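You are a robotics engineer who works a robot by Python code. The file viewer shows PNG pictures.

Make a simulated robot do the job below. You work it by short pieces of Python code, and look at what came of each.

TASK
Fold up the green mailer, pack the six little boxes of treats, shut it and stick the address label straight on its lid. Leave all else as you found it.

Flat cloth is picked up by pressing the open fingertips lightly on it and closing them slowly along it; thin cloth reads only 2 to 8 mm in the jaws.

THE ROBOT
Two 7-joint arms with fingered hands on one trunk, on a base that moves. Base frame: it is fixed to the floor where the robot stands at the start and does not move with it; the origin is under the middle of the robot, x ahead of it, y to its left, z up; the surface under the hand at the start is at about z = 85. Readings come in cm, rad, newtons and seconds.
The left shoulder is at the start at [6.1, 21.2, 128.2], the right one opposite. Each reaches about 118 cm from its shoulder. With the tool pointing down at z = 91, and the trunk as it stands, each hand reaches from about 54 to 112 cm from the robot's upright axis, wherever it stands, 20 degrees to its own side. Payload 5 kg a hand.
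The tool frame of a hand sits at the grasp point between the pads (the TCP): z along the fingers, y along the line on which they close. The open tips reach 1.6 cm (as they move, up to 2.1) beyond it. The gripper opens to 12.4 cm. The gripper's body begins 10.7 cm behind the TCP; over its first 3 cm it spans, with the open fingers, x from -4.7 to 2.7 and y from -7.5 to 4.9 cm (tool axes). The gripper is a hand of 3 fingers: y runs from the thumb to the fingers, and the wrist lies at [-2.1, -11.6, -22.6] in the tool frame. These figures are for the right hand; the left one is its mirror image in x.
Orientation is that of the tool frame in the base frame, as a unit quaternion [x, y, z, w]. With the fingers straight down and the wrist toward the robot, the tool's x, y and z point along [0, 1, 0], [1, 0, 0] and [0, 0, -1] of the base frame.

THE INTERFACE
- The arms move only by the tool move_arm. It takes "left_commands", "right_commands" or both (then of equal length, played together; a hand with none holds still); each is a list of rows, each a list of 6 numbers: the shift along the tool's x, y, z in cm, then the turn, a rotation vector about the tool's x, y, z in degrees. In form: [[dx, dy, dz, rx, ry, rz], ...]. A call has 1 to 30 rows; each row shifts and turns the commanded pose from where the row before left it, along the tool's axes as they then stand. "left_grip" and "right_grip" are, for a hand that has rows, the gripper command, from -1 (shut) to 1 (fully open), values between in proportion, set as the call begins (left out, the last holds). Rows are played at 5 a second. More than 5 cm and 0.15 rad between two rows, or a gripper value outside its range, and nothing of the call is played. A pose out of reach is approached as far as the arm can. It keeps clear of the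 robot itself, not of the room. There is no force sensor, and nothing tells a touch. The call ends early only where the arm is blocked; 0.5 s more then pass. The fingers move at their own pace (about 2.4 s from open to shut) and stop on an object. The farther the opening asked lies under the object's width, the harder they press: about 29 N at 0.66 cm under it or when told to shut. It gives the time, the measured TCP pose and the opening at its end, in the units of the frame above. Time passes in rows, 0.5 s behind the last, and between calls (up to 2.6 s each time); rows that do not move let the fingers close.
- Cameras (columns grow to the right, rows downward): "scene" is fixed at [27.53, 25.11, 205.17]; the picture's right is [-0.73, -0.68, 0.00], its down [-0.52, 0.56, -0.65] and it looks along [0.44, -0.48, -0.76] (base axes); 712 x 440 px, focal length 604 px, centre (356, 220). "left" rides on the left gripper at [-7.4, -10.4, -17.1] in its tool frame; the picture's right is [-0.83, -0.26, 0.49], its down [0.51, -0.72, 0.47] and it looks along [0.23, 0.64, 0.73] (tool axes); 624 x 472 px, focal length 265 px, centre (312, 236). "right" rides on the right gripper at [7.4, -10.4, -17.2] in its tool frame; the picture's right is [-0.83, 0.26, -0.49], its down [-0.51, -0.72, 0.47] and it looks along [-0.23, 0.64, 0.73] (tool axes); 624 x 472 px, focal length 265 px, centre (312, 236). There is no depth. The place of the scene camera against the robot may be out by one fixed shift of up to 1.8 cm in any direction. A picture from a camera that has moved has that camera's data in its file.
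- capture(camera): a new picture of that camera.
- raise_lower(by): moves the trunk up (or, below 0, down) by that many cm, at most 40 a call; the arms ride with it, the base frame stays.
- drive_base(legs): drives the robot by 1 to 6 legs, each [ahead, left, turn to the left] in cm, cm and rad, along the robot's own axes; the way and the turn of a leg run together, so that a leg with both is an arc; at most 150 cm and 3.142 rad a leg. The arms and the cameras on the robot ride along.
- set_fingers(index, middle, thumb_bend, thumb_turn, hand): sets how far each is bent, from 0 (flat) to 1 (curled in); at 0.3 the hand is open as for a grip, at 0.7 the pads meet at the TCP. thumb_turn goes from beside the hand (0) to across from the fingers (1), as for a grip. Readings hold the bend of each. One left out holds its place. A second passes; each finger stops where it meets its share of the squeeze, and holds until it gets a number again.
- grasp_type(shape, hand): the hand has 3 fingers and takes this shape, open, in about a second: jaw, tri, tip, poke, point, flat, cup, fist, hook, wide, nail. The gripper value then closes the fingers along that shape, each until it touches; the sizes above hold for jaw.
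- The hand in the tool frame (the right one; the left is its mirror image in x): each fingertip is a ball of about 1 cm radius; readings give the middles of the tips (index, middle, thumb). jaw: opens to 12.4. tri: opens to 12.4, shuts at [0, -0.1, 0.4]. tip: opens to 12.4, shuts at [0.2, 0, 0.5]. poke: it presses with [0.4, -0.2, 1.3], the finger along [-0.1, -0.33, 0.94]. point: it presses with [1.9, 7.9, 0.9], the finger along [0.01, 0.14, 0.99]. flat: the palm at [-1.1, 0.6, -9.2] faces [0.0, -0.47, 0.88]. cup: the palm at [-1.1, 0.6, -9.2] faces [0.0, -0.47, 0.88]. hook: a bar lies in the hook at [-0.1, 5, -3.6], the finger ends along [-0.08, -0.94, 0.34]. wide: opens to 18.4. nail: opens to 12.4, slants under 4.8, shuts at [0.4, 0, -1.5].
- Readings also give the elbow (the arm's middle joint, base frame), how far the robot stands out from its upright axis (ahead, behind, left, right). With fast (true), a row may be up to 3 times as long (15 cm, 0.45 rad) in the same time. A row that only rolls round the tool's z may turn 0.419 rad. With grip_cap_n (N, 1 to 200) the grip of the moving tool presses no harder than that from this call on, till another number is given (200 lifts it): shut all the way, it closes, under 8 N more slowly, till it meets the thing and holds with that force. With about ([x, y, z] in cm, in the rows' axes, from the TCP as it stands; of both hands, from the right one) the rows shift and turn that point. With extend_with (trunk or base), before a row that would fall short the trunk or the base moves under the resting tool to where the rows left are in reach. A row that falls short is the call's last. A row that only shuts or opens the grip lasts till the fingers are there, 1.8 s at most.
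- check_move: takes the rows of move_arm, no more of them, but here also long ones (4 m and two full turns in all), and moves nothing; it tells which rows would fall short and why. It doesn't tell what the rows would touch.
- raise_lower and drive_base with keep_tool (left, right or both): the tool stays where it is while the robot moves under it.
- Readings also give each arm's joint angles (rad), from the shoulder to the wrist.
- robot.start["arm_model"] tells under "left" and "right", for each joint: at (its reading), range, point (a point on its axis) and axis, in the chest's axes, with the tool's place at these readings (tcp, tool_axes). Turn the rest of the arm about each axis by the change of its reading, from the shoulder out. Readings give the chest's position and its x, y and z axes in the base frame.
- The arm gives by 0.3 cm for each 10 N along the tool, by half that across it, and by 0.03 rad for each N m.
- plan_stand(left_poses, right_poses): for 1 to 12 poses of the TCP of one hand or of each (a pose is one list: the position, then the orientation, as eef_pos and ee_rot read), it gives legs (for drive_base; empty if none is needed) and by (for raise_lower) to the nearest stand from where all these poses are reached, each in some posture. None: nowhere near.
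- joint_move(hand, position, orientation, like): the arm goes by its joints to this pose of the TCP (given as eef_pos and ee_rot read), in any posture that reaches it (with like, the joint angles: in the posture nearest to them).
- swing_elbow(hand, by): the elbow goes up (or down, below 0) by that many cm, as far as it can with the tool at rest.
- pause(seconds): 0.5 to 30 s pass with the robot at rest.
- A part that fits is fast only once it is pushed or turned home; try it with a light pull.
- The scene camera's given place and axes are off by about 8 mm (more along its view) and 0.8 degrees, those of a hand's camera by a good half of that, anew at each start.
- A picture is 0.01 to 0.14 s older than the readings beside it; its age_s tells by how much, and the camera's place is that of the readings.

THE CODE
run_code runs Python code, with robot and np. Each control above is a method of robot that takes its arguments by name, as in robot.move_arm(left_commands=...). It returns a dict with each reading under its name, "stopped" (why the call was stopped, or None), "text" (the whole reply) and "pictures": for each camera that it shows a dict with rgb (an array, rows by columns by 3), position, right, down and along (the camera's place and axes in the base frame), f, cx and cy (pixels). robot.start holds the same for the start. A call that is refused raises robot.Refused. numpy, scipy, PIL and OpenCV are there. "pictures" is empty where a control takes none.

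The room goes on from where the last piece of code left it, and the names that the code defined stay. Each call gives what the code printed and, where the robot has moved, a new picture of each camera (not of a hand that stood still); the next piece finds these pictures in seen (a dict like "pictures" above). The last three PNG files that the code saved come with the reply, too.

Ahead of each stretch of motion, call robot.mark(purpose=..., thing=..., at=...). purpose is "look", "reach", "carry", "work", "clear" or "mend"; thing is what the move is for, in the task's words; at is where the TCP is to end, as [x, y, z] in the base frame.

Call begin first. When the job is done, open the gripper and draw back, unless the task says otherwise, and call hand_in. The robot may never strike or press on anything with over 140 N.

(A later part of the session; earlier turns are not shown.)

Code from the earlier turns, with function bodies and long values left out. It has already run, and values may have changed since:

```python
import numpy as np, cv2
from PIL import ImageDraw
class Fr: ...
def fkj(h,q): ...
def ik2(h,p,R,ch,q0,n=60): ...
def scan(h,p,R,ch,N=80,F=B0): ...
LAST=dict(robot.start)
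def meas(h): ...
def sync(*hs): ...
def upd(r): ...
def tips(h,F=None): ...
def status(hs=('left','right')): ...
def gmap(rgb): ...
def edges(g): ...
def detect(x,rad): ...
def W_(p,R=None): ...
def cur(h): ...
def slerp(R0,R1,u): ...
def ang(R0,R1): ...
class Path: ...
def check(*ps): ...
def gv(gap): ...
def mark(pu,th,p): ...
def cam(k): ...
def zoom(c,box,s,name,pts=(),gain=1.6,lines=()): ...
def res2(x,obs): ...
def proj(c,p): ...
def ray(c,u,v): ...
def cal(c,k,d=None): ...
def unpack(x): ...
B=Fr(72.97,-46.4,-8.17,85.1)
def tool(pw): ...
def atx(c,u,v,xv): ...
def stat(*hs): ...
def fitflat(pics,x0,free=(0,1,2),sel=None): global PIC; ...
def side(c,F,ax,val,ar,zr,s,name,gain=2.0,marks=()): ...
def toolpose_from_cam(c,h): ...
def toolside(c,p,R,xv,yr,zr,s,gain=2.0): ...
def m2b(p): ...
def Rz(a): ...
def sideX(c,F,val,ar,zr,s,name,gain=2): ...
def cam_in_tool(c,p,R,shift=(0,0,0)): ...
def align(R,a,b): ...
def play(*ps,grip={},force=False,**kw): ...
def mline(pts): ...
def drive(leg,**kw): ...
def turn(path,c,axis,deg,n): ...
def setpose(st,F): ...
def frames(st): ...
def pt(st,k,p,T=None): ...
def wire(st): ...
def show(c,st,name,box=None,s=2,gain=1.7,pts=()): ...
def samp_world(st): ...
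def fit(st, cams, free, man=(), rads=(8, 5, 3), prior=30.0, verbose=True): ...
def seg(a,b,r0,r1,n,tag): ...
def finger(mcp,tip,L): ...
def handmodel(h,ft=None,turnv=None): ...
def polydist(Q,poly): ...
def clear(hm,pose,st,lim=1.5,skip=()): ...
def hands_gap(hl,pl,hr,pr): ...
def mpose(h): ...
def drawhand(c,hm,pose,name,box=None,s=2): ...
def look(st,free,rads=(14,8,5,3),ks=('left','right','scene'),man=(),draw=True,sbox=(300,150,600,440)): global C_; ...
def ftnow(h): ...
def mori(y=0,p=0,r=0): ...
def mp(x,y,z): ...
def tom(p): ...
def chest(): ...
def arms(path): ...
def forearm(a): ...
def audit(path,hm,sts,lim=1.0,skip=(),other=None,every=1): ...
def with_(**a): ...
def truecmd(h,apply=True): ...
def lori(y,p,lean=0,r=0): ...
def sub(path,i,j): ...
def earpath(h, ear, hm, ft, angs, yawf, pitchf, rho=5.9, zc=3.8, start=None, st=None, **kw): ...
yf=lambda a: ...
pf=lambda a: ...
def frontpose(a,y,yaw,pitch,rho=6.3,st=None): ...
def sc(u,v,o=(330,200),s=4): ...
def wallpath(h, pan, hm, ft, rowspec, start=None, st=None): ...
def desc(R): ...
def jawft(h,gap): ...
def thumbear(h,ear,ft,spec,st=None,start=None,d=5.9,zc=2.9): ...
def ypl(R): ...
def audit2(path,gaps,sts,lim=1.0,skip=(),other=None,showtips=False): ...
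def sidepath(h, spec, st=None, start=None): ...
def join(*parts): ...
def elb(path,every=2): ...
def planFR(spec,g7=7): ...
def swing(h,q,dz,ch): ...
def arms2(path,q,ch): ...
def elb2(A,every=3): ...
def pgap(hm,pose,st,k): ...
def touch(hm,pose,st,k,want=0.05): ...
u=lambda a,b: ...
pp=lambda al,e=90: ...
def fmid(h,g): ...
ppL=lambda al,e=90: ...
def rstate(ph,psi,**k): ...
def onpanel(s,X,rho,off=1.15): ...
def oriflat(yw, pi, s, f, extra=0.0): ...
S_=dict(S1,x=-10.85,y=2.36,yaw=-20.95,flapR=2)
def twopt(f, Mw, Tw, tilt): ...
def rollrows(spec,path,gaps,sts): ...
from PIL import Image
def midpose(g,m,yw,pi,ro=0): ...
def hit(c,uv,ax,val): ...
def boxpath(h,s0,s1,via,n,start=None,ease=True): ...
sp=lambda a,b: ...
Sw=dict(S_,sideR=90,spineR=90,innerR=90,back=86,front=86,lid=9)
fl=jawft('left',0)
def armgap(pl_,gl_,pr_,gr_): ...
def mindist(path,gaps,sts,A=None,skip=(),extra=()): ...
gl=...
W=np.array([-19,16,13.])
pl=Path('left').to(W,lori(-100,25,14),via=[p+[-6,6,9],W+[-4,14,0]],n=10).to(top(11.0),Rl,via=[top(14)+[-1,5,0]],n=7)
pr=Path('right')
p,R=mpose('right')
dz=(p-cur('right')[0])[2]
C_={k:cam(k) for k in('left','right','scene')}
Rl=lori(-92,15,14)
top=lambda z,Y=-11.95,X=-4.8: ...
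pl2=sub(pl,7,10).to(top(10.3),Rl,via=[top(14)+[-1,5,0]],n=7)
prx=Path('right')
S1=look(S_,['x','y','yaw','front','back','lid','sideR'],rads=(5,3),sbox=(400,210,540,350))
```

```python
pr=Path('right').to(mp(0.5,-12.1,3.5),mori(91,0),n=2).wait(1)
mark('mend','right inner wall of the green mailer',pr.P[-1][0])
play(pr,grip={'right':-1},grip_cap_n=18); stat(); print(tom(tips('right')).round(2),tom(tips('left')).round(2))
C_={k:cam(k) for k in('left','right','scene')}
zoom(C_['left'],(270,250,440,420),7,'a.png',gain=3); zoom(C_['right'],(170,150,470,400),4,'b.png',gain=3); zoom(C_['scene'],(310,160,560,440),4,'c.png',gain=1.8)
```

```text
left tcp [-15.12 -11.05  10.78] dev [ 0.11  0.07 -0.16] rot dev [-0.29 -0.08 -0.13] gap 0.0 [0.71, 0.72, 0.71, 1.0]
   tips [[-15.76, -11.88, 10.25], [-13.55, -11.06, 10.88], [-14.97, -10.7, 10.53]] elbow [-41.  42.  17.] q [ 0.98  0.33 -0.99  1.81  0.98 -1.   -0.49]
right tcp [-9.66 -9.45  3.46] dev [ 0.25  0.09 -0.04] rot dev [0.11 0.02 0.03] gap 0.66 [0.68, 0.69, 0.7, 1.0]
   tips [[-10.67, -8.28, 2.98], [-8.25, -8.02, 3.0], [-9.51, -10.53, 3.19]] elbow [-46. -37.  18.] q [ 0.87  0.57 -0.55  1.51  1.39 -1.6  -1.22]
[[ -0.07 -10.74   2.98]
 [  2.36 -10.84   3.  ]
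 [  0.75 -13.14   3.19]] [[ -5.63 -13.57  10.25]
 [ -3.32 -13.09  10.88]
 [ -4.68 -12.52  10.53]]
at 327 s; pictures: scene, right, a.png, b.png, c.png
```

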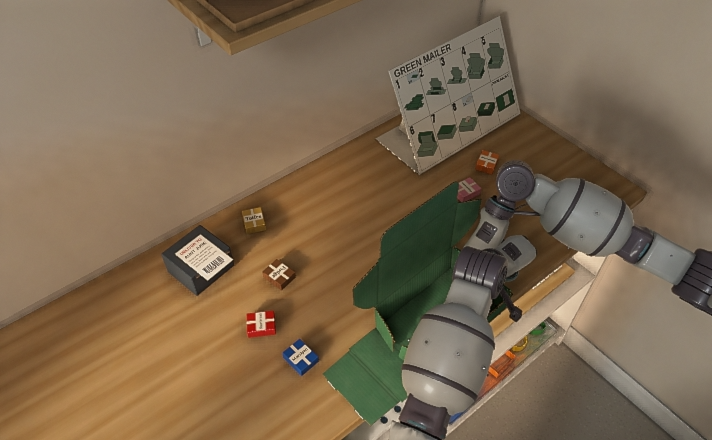

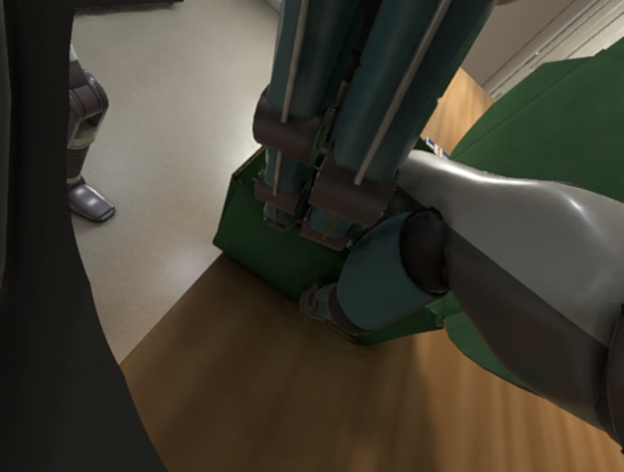

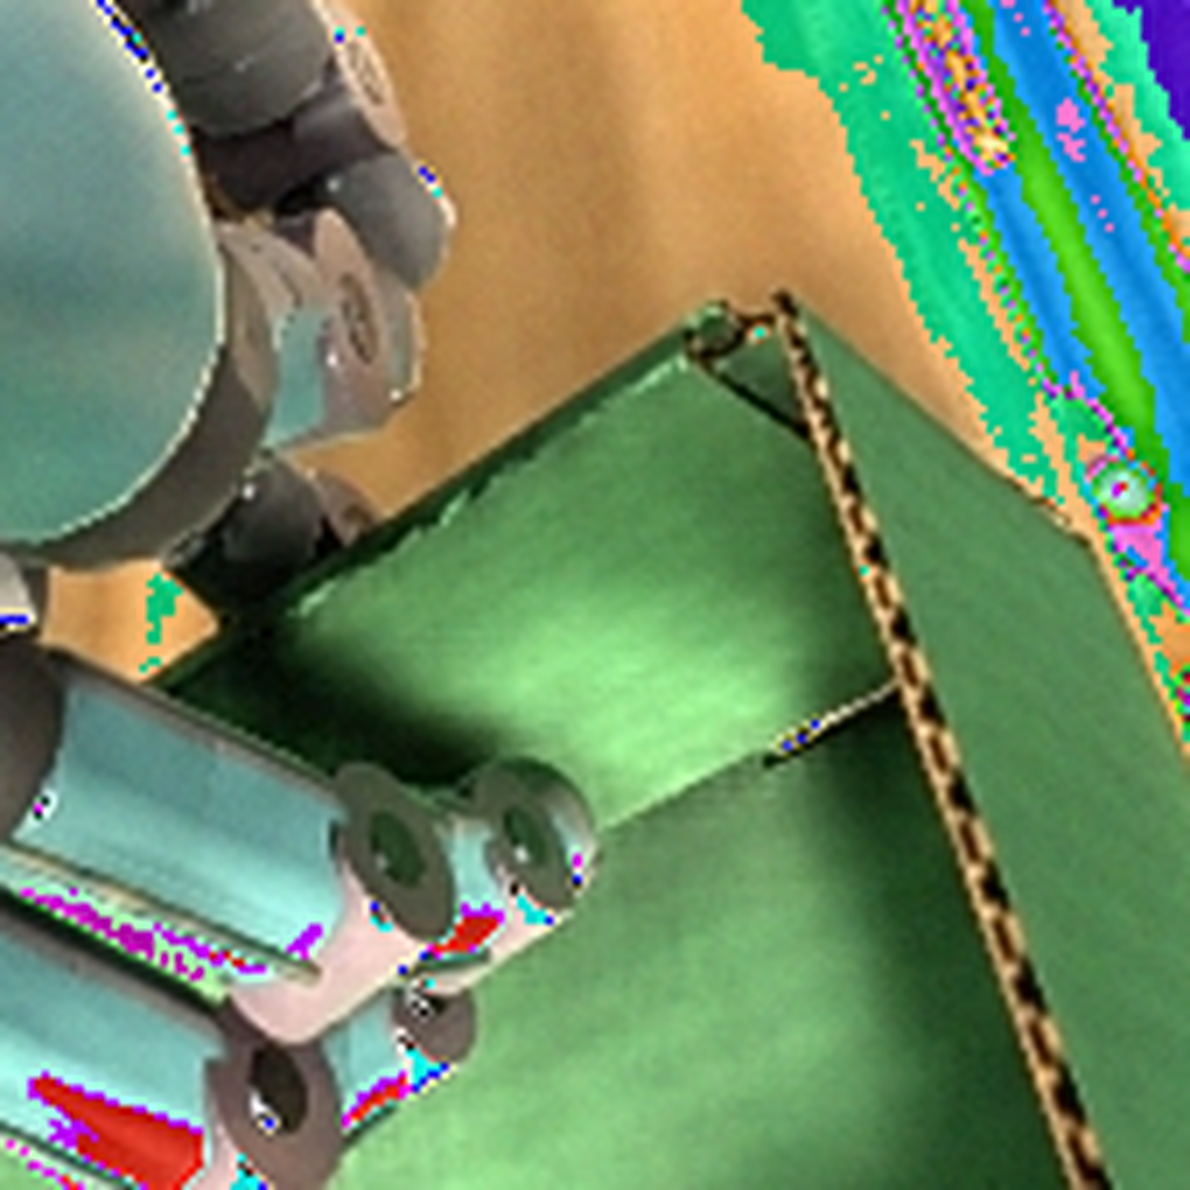

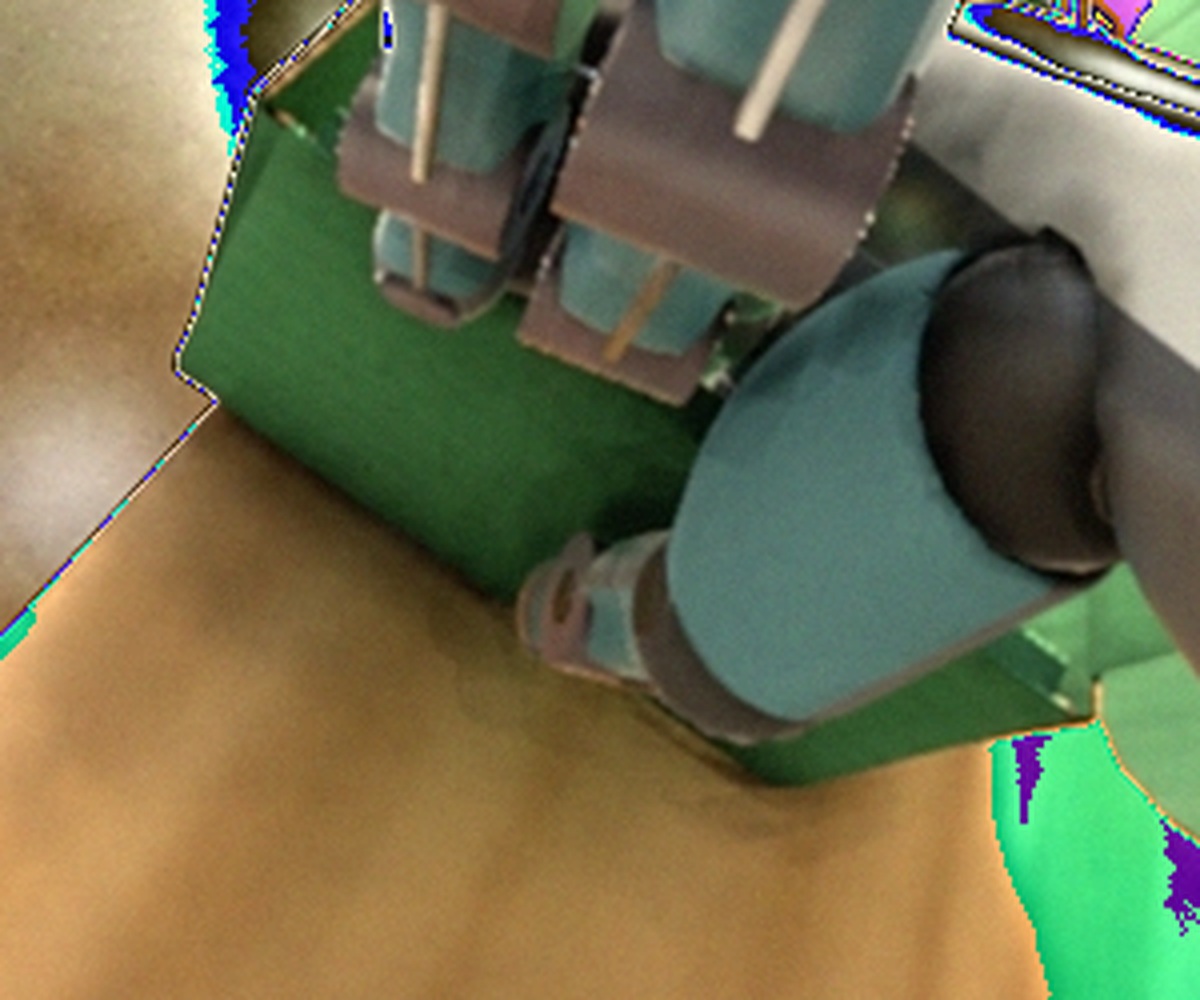

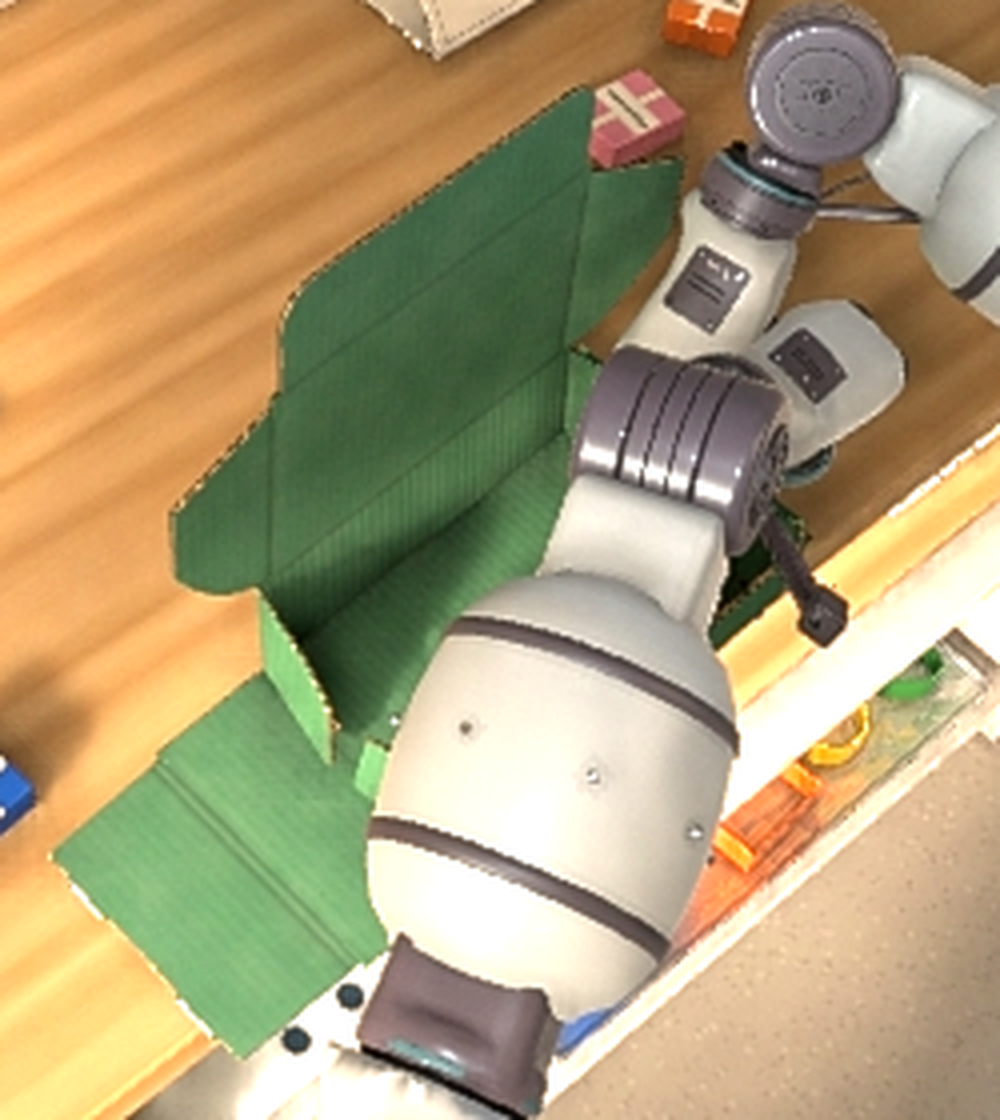

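```python
cL,cR,cS=C_['left'],C_['right'],C_['scene']
a=lambda x,y:(270+x/7,250+y/7); b=lambda x,y:(170+x/4,150+y/4); c=lambda x,y:(310+x/4,160+y/4)
man=[(cL,'innerR',(-7.8,-21.35),a(690,358)),(cL,'sideR',(-8.15,-20.6),a(722,305)),(cL,'front',(-15.9,-12.5),a(783,300)),
 (cR,'sideR',(-8.15,-12.75),b(178,368)),(cR,'front',(-15.9,-12.5),b(258,95)),(cR,'sideR',(8.15,-12.75),b(775,785)),(cR,'sideR',(8.15,-20.6),b(1085,718)),
 (cS,'innerL',(7.55,28.95),c(52,857)),(cS,'innerL',(-7.55,28.95),c(238,1057)),(cS,'flapL',(28.9,18.55),c(172,513))]
S1=fit(dict(S_,x=-11,y=2.8,yaw=2.5,front=83,back=84,lid=0),[cL,cR,cS],['x','y','yaw','front','back','lid','sideR','spineR'],man=man,rads=(0,6,3))
S1['innerR']=180-S1['spineR']; S_.update(S1); Rm=Rz(S_['yaw'])
print(tom(tips('right')).round(2),tom(tips('left')).round(2),ypl(cur('left')[1]),ypl(cur('right')[1]))
for n,q in (('inner top',a(690,358)),('inner top2',a(300,612)),('outer top',a(470,462)),):
    print(n,hit(cL,q,2,8.1))
print('tab',hit(cL,a(835,720),1,-12.0),'slot',hit(cL,a(772,765),2,.25),'wall foot',hit(cL,a(600,830),1,-11.85),hit(cL,a(750,752),1,-11.85))
show(cL,S_,'a.png',(270,250,440,420),6,gain=2.2); show(cR,S_,'b.png',(170,150,470,400),4,gain=2.2)
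```

```text
185 pts, med res 0.83; x -11.10(0.0), y 2.80(0.0), yaw 2.84(0.1), front 84.39(0.2), back 81.08(0.8), lid 8.52(1.1), sideR 93.41(0.4), spineR 79.26(4.8)
[[ -0.11 -11.09   2.98]
 [  2.32 -10.95   3.  ]
 [  0.93 -13.39   3.19]] [[ -5.38 -14.43  10.25]
 [ -3.13 -13.73  10.88]
 [ -4.53 -13.29  10.53]] (np.float64(-90.2), np.float64(14.1), np.float64(14.0)) (np.float64(96.4), np.float64(0.0), np.float64(0.0))
inner top [ -7.85 -11.54   8.1 ]
inner top2 [ -1.47 -11.64   8.1 ]
outer top [ -4.56 -12.08   8.1 ]
tab [ -3.38 -12.    -0.82] slot [ -2.78 -11.3    0.25] wall foot [  0.62 -11.85  -0.09] [ -2.23 -11.85  -0.19]
at 327 s; pictures: a.png, b.png
```

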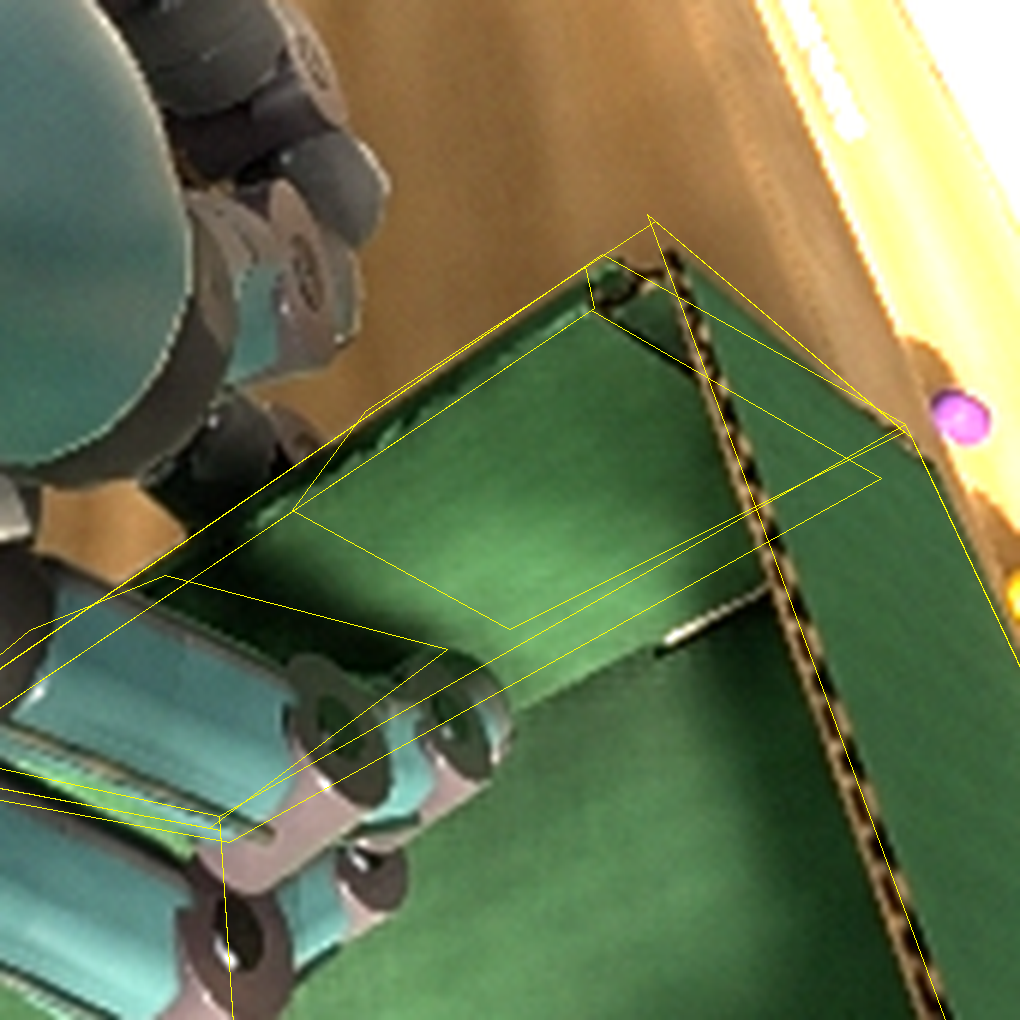

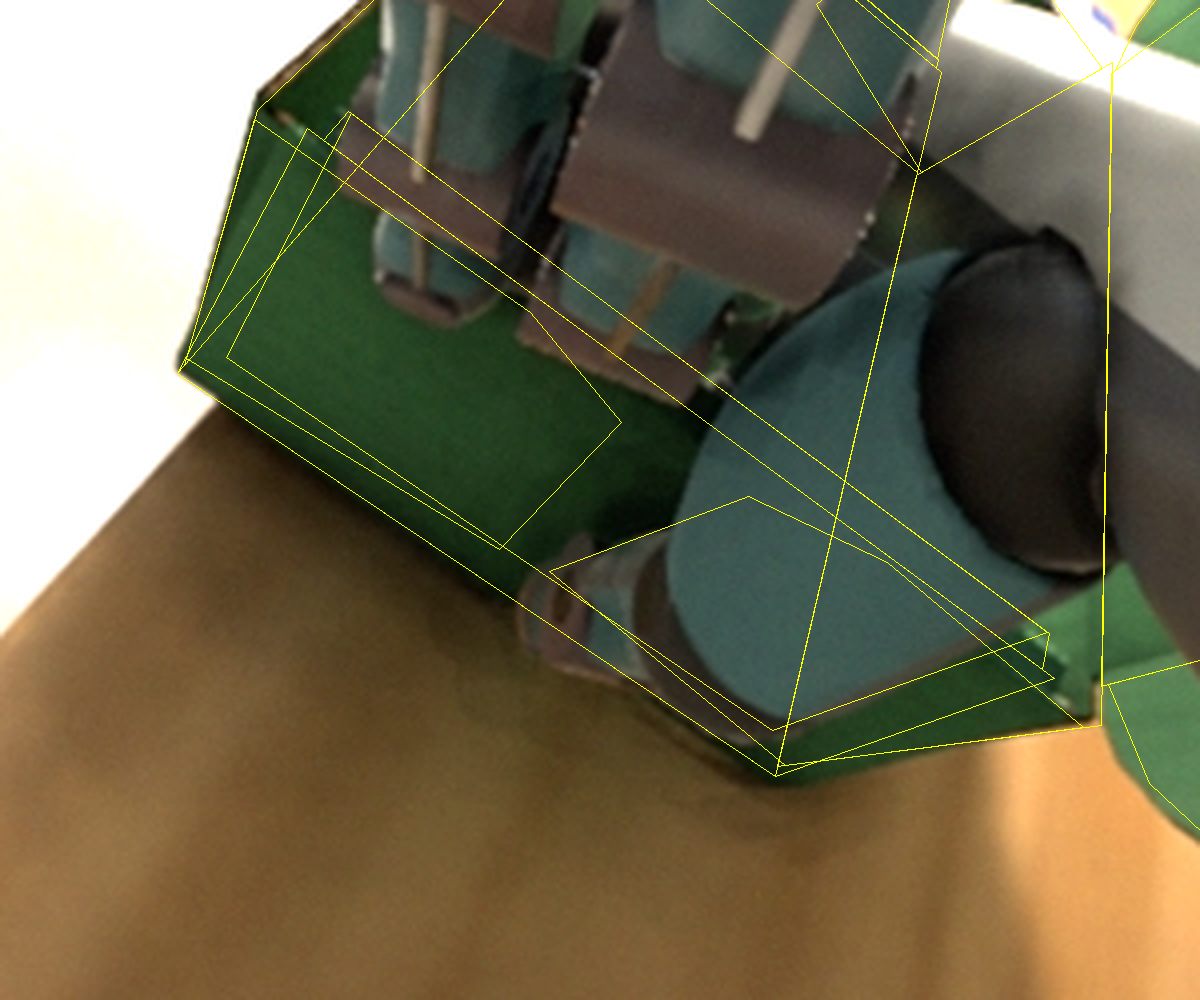

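```python
pl=Path('left').by(Rm@np.array([0.3,2.45,-0.5]),n=2).by([0,0,-1.7],n=4).wait(1)
pr=Path('right').wait(3).by([0,0,-0.4],n=2)
print(armgap(pl,[0],pr,[.6])[-2:])
mark('mend','top of the right wall of the green mailer (press the tabs home)',pl.P[-1][0])
play(pl,pr); stat(); print(tom(tips('right')).round(2),tom(tips('left')).round(2))
C_={k:cam(k) for k in('left','right','scene')}
zoom(C_['left'],(270,230,440,400),7,'a.png',gain=2.6); zoom(C_['right'],(170,150,470,400),4,'b.png',gain=2.6)
```

```text
[(1.0, 'middle1', 'palm'), (1.0, 'middle1', 'palm')]
left tcp [-14.89  -8.86   9.81] dev [ 0.16 -0.19  1.07] rot dev [-1.34 -0.41  0.11] gap 0.0 [0.7, 0.72, 0.7, 1.0]
   tips [[-15.42, -9.63, 9.19], [-13.38, -8.94, 10.02], [-14.8, -8.24, 9.35]] elbow [-42.  45.  17.] q [ 0.95  0.37 -0.97  1.82  1.02 -0.96 -0.54]
right tcp [-9.89 -9.59  3.29] dev [ 0.02 -0.06  0.19] rot dev [ 0.15 -0.21 -0.08] gap 0.7 [0.7, 0.69, 0.7, 1.0]
   tips [[-10.9, -8.46, 3.01], [-8.48, -8.17, 2.84], [-9.59, -10.82, 2.94]] elbow [-47. -37.  18.] q [ 0.87  0.57 -0.55  1.51  1.39 -1.6  -1.22]
[[ -0.35 -11.26   3.01]
 [  2.08 -11.09   2.84]
 [  0.84 -13.68   2.94]] [[ -4.93 -12.21   9.19]
 [ -2.85 -11.61  10.02]
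 [ -4.23 -10.85   9.35]]
at 330 s; pictures: scene, left, a.png, b.png
```

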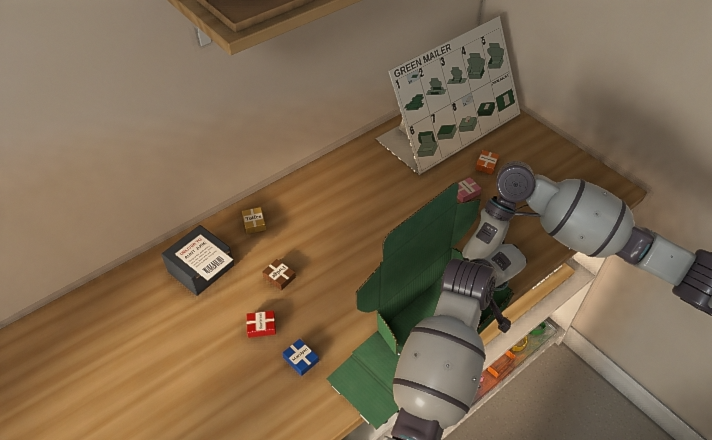

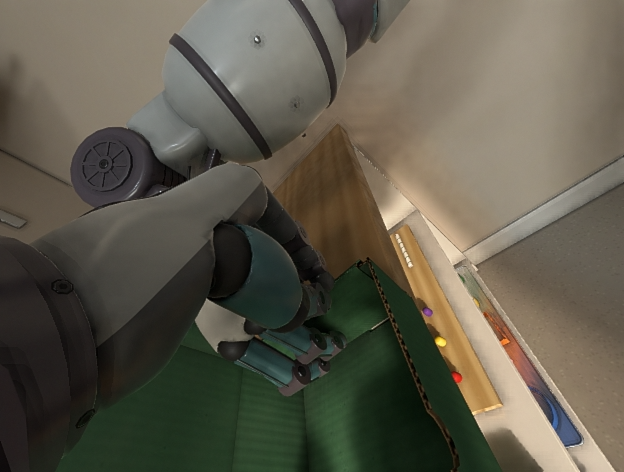

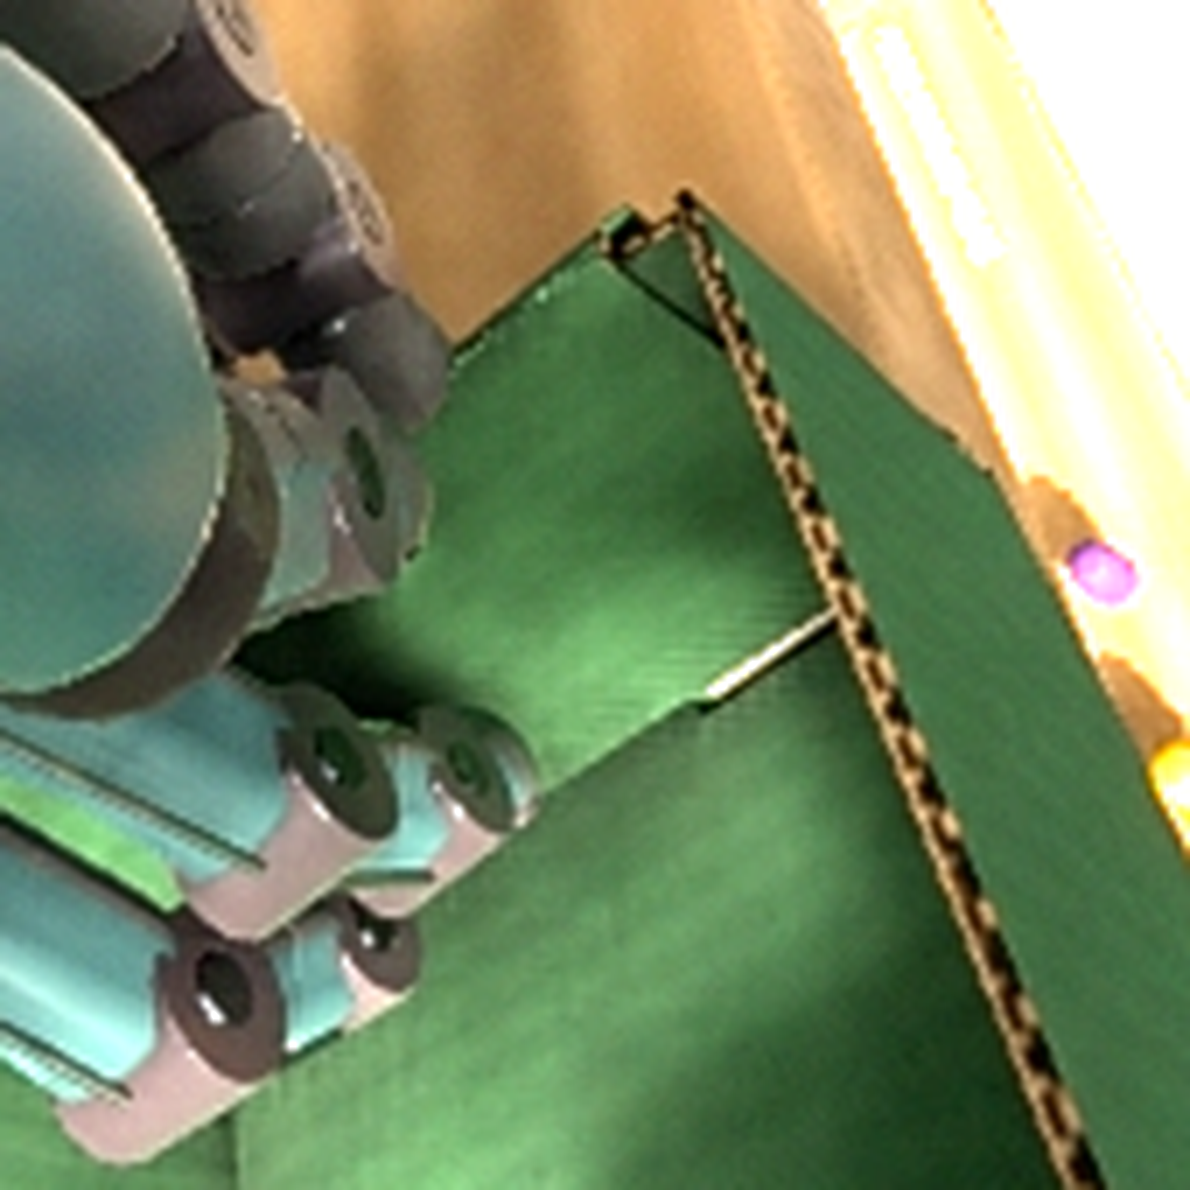

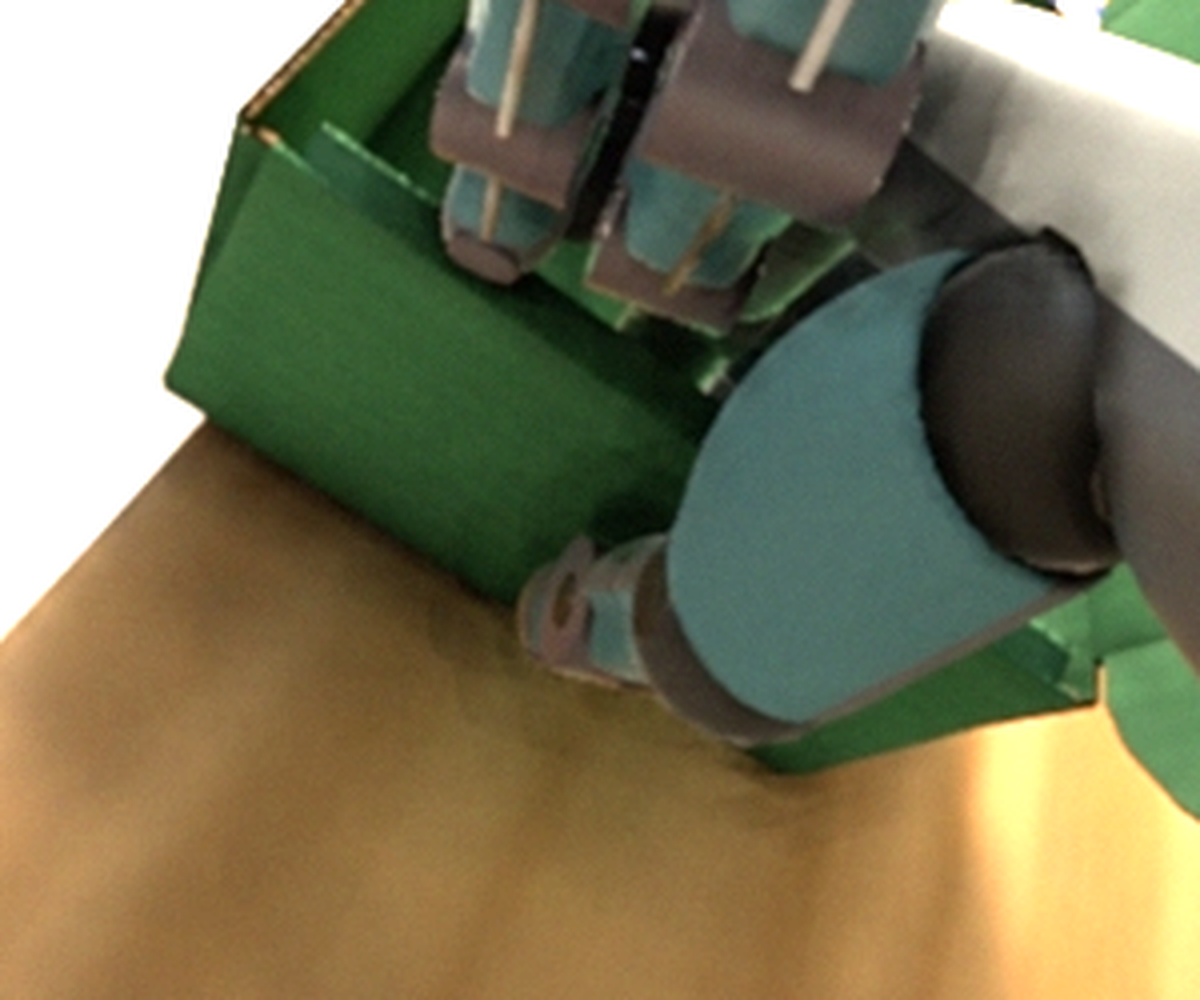

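```python
cL,cR,cS=C_['left'],C_['right'],C_['scene']
a=lambda x,y:(270+x/7,230+y/7); b=lambda x,y:(170+x/4,150+y/4)
man=[(cL,'innerR',(-7.8,-21.35),a(607,248)),(cL,'sideR',(-8.15,-20.6),a(628,210)),(cL,'front',(-15.9,-12.5),a(686,197)),
 (cR,'sideR',(-8.15,-12.75),b(167,382)),(cR,'front',(-15.9,-12.5),b(245,120)),(cR,'sideR',(8.15,-12.75),b(785,772)),(cR,'innerR',(-7.8,-21.35),b(328,127)),(cR,'sideR',(-8.15,-20.6),b(275,143)),
 (cS,'innerL',(7.55,28.95),(327.5,381))]
S1=fit(dict(S_,x=-11.4,y=2.7,yaw=4.5,sideR=92,spineR=62,innerR=118),[cL,cR,cS],['x','y','yaw','front','back','lid','sideR','spineR'],man=man,rads=(0,6,3))
S1['innerR']=180-S1['spineR']; S_.update(S1); Rm=Rz(S_['yaw'])
print(tom(tips('right')).round(2),tom(tips('left')).round(2))
show(cL,S_,'a.png',gain=2.0); show(cR,S_,'b.png',gain=2.0); show(cS,S_,'c.png',(310,160,560,440),4)
```

```text
195 pts, med res 0.58; x -11.68(0.0), y 2.56(0.0), yaw 4.95(0.1), front 85.09(0.3), back 83.89(0.5), lid 4.63(0.6), sideR 91.83(0.4), spineR 82.81(1.3)
[[ -0.17 -11.05   3.01]
 [  2.27 -10.97   2.84]
 [  0.94 -13.51   2.94]] [[ -4.78 -11.83   9.19]
 [ -2.68 -11.31  10.02]
 [ -4.03 -10.5    9.35]]
at 330 s; pictures: a.png, b.png, c.png
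```

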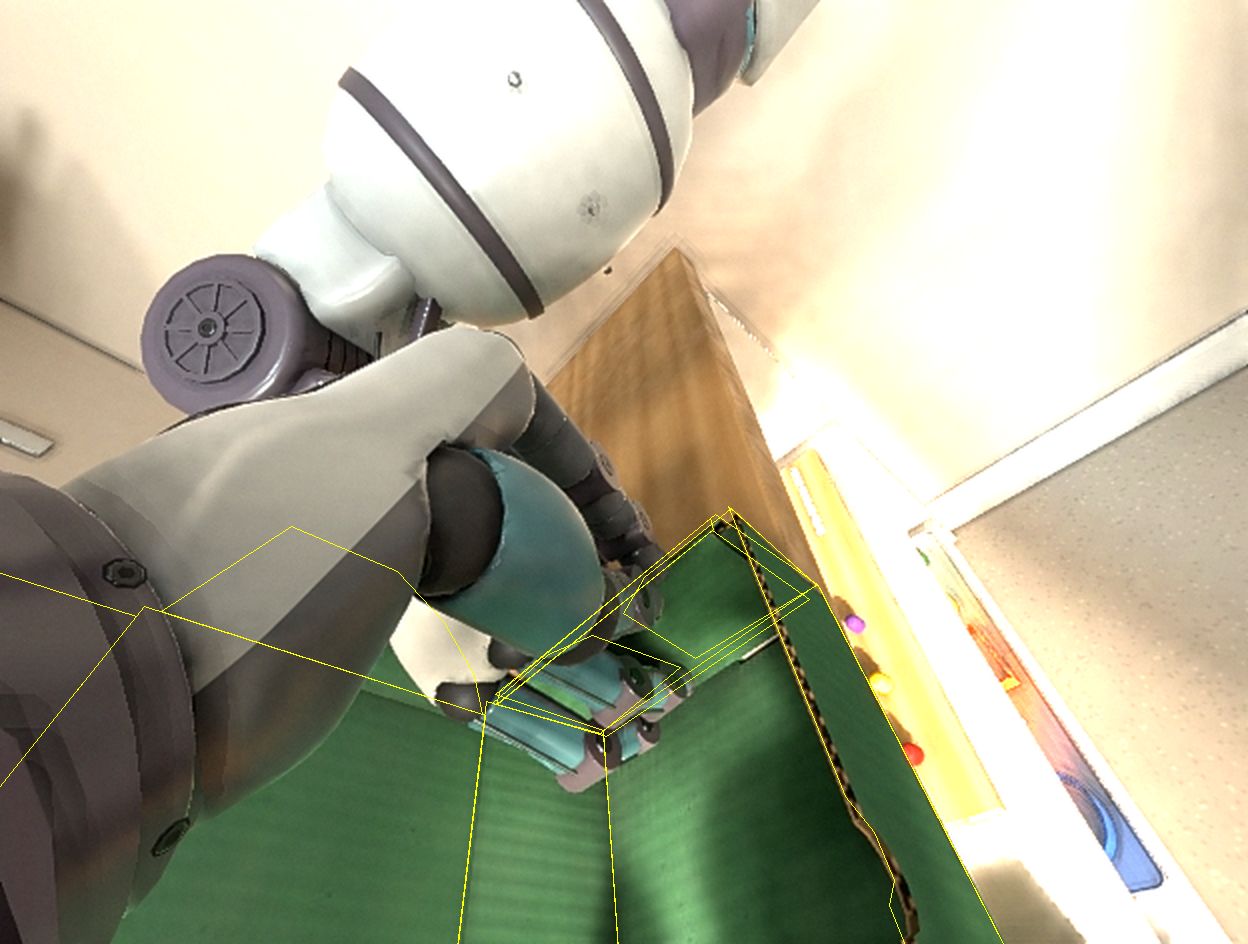

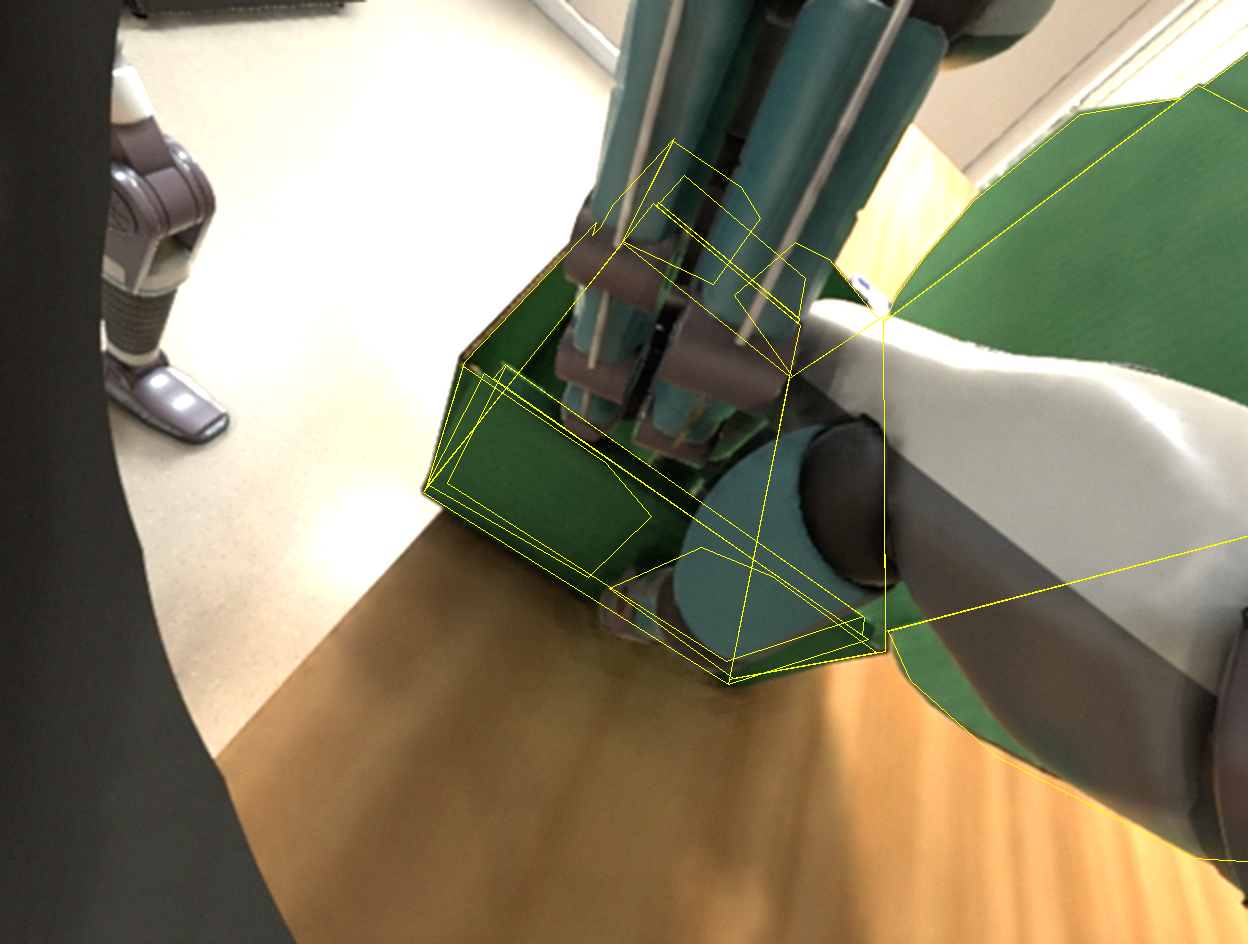

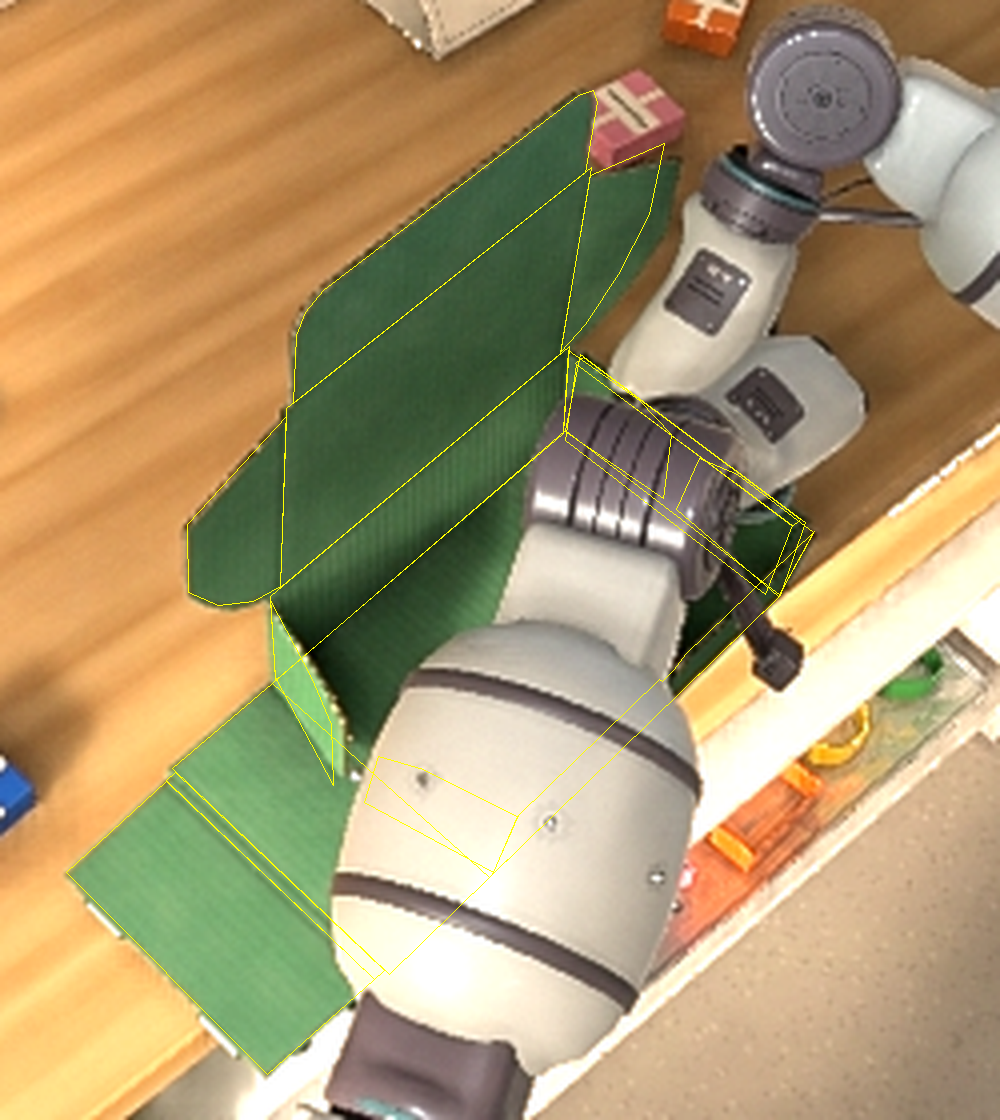

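```python
def section(t,X,ph=91.8,h=.13):
    s=dict(S_,sideR=ph,spineR=90-t,innerR=90+t); L=[]
    for k,y0,y1 in (('sideR',-19,-20.6),('spineR',-20.6,-21.35),('innerR',-21.35,-23)):
        q=pt(s,k,[(X,y0,-h),(X,y1,-h),(X,y1,h),(X,y0,h),(X,y0,-h)]); L.append(q)
    return L
def zoom2(c,box,s,Ls,gain=2.6):
    im=Image.fromarray(np.clip(c['rgb']*float(gain),0,255).astype(np.uint8)).crop(box); im=im.resize((im.width*s,im.height*s),Image.BICUBIC); d=ImageDraw.Draw(im)
    for L,col,off in Ls:
        for q in L: d.line([tuple(x) for x in (proj(c,B.w(q))-box[:2])*s+off],fill=col)
    return im
ims=[zoom2(cR,(415,290,455,335),14,[(section(0,7.85),(255,0,0),(-150,120)),(section(30,7.85),(255,255,0),(-290,120))]),
     zoom2(cL,(340,245,380,290),14,[(section(0,-7.85),(255,0,0),(-130,200)),(section(30,-7.85),(255,255,0),(70,330))])]
im=Image.new('RGB',(1120,630)); im.paste(ims[0],(0,0)); im.paste(ims[1],(560,0)); im.save('a.png')
print(tom(B.l(cL['position'])),tom(B.l(cR['position'])))
```

```text
[-15.34   4.19  22.02] [ -6.15 -23.81  20.44]
at 330 s; pictures: a.png
```

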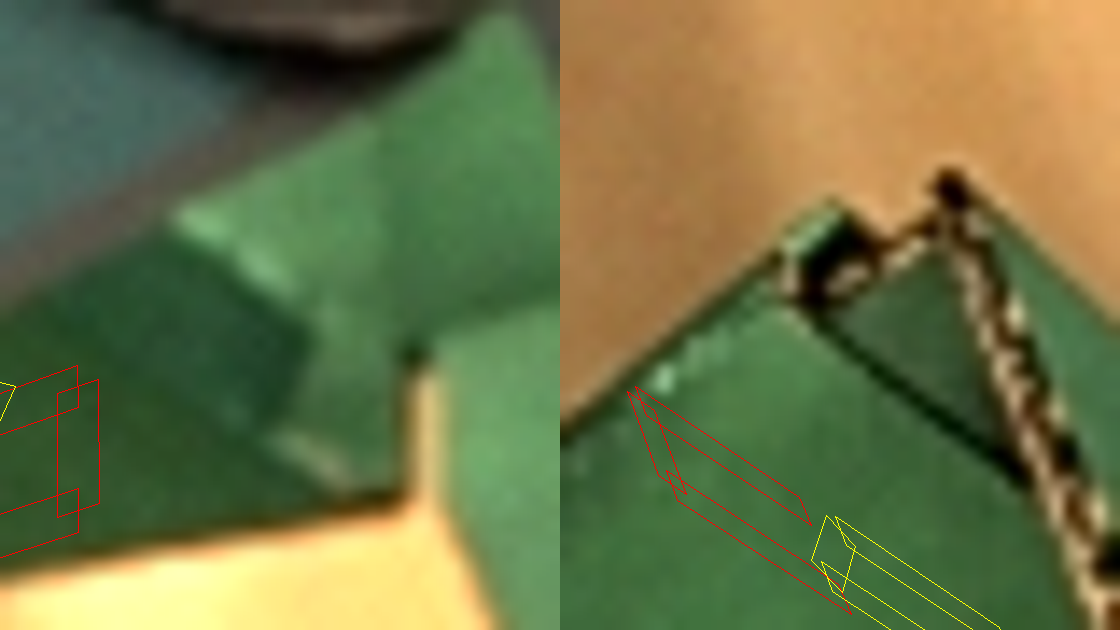

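```python
fl=np.array(LAST['left_fingertips']); print(fl)
Rl=lori(-90,12,14); mid=lambda X,Y,z: mp(X,Y,z)-Rl@fl[1]
pl=Path('left').by([0,0,2.6],n=1).to(mid(-10.7,-8.5,6.7),Rl,via=[mid(-11.5,-8.5,12.5)],n=4).to(mid(-9.2,-8.5,6.7),n=3)
audit2(pl,[0],[S_],lim=1.0,other=(handmodel('right'),Path('right'))); print(armgap(pl,[0],Path('right'),[.6]))
mark('mend','front wall of the green mailer (push upright)',pl.P[-1][0])
play(pl); stat(); print(tom(tips('right')).round(2),tom(tips('left')).round(2))
S1=look(dict(S_,front=89),['x','y','yaw','front','back','lid','sideR'],rads=(6,3))
zoom(C_['right'],(170,150,470,400),4,'b.png',gain=2.6)
```

```text
[[-0.75  0.56  0.63]
 [ 1.5   0.2   0.23]
 [ 0.05 -0.71  0.3 ]]
0  el [-42.  44.  17.] m0.70    (1.0, 'middle1', 'palm') spineR/indexT -0.8 innerR/indexT -0.7 sideR/indexT -0.5 earFR/indexT -0.3 innerR/middleT -0.2 spineR/middleT -0.2 sideR/middleT 0.0 sideR/index3 0.2 
1  el [-41.  44.  17.] m0.67    (0.5, 'middle2', 'palm')  
2  el [-42.  45.  17.] m0.60    (2.8, 'middleT', 'palm')  
3  el [-43.  46.  16.] m0.53      
4  el [-45.  47.  16.] m0.49      
5  el [-46.  48.  15.] m0.52     front/middleT 0.8 front/middle3 0.9 
6  el [-46.  48.  15.] m0.53     front/middleT 0.3 front/middle3 0.4 front/middle2 0.7 
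7  el [-45.  47.  15.] m0.54     front/middleT -0.2 front/middle3 -0.1 front/middle2 0.3 
8  el [-45.  47.  15.] m0.55     front/middleT -0.7 front/middle3 -0.6 front/middle2 -0.2 front/thumbT 0.8 front/thumb3 0.9 
[(1.0, 'middle1', 'palm'), (0.5, 'middle2', 'palm'), (2.8, 'middleT', 'palm'), (5.4, 'middleT', 'index1'), (7.4, 'middleT', 'index1'), (7.9, 'middleT', 'index1'), (7.4, 'middleT', 'index1'), (6.9, 'middleT', 'index1'), (6.4, 'middleT', 'index1')]
left tcp [-22.04  -6.69   6.53] dev [-0.41 -0.1   0.01] rot dev [-0.38 -0.17 -0.44] gap 0.0 [0.7, 0.72, 0.7, 1.0]
   tips [[-22.65, -7.47, 5.92], [-20.49, -6.77, 6.65], [-21.83, -6.12, 6.12]] elbow [-45.  48.  15.] q [ 0.88  0.44 -1.02  1.97  0.92 -0.99 -0.46]
right tcp [-9.69 -9.5   3.28] dev [0.22 0.03 0.18] rot dev [ 0.17 -0.32  0.03] gap 0.65 [0.7, 0.69, 0.7, 1.0]
   tips [[-10.7, -8.37, 3.0], [-8.28, -8.08, 2.83], [-9.38, -10.73, 2.93]] elbow [-46. -37.  18.] q [ 0.87  0.57 -0.55  1.51  1.39 -1.59 -1.22]
[[  0.03 -10.98   3.  ]
 [  2.48 -10.89   2.83]
 [  1.15 -13.44   2.93]] [[-11.8   -9.05   5.92]
 [ -9.58  -8.54   6.65]
 [-10.86  -7.77   6.12]]
208 pts, med res 0.43; x -11.31(0.0), y 2.53(0.0), yaw 4.84(0.1), front 85.45(0.2), back 84.65(0.5), lid 3.47(0.7), sideR 90.63(0.6)
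at 332 s; pictures: scene, left, a.png, c.png, b.png
```

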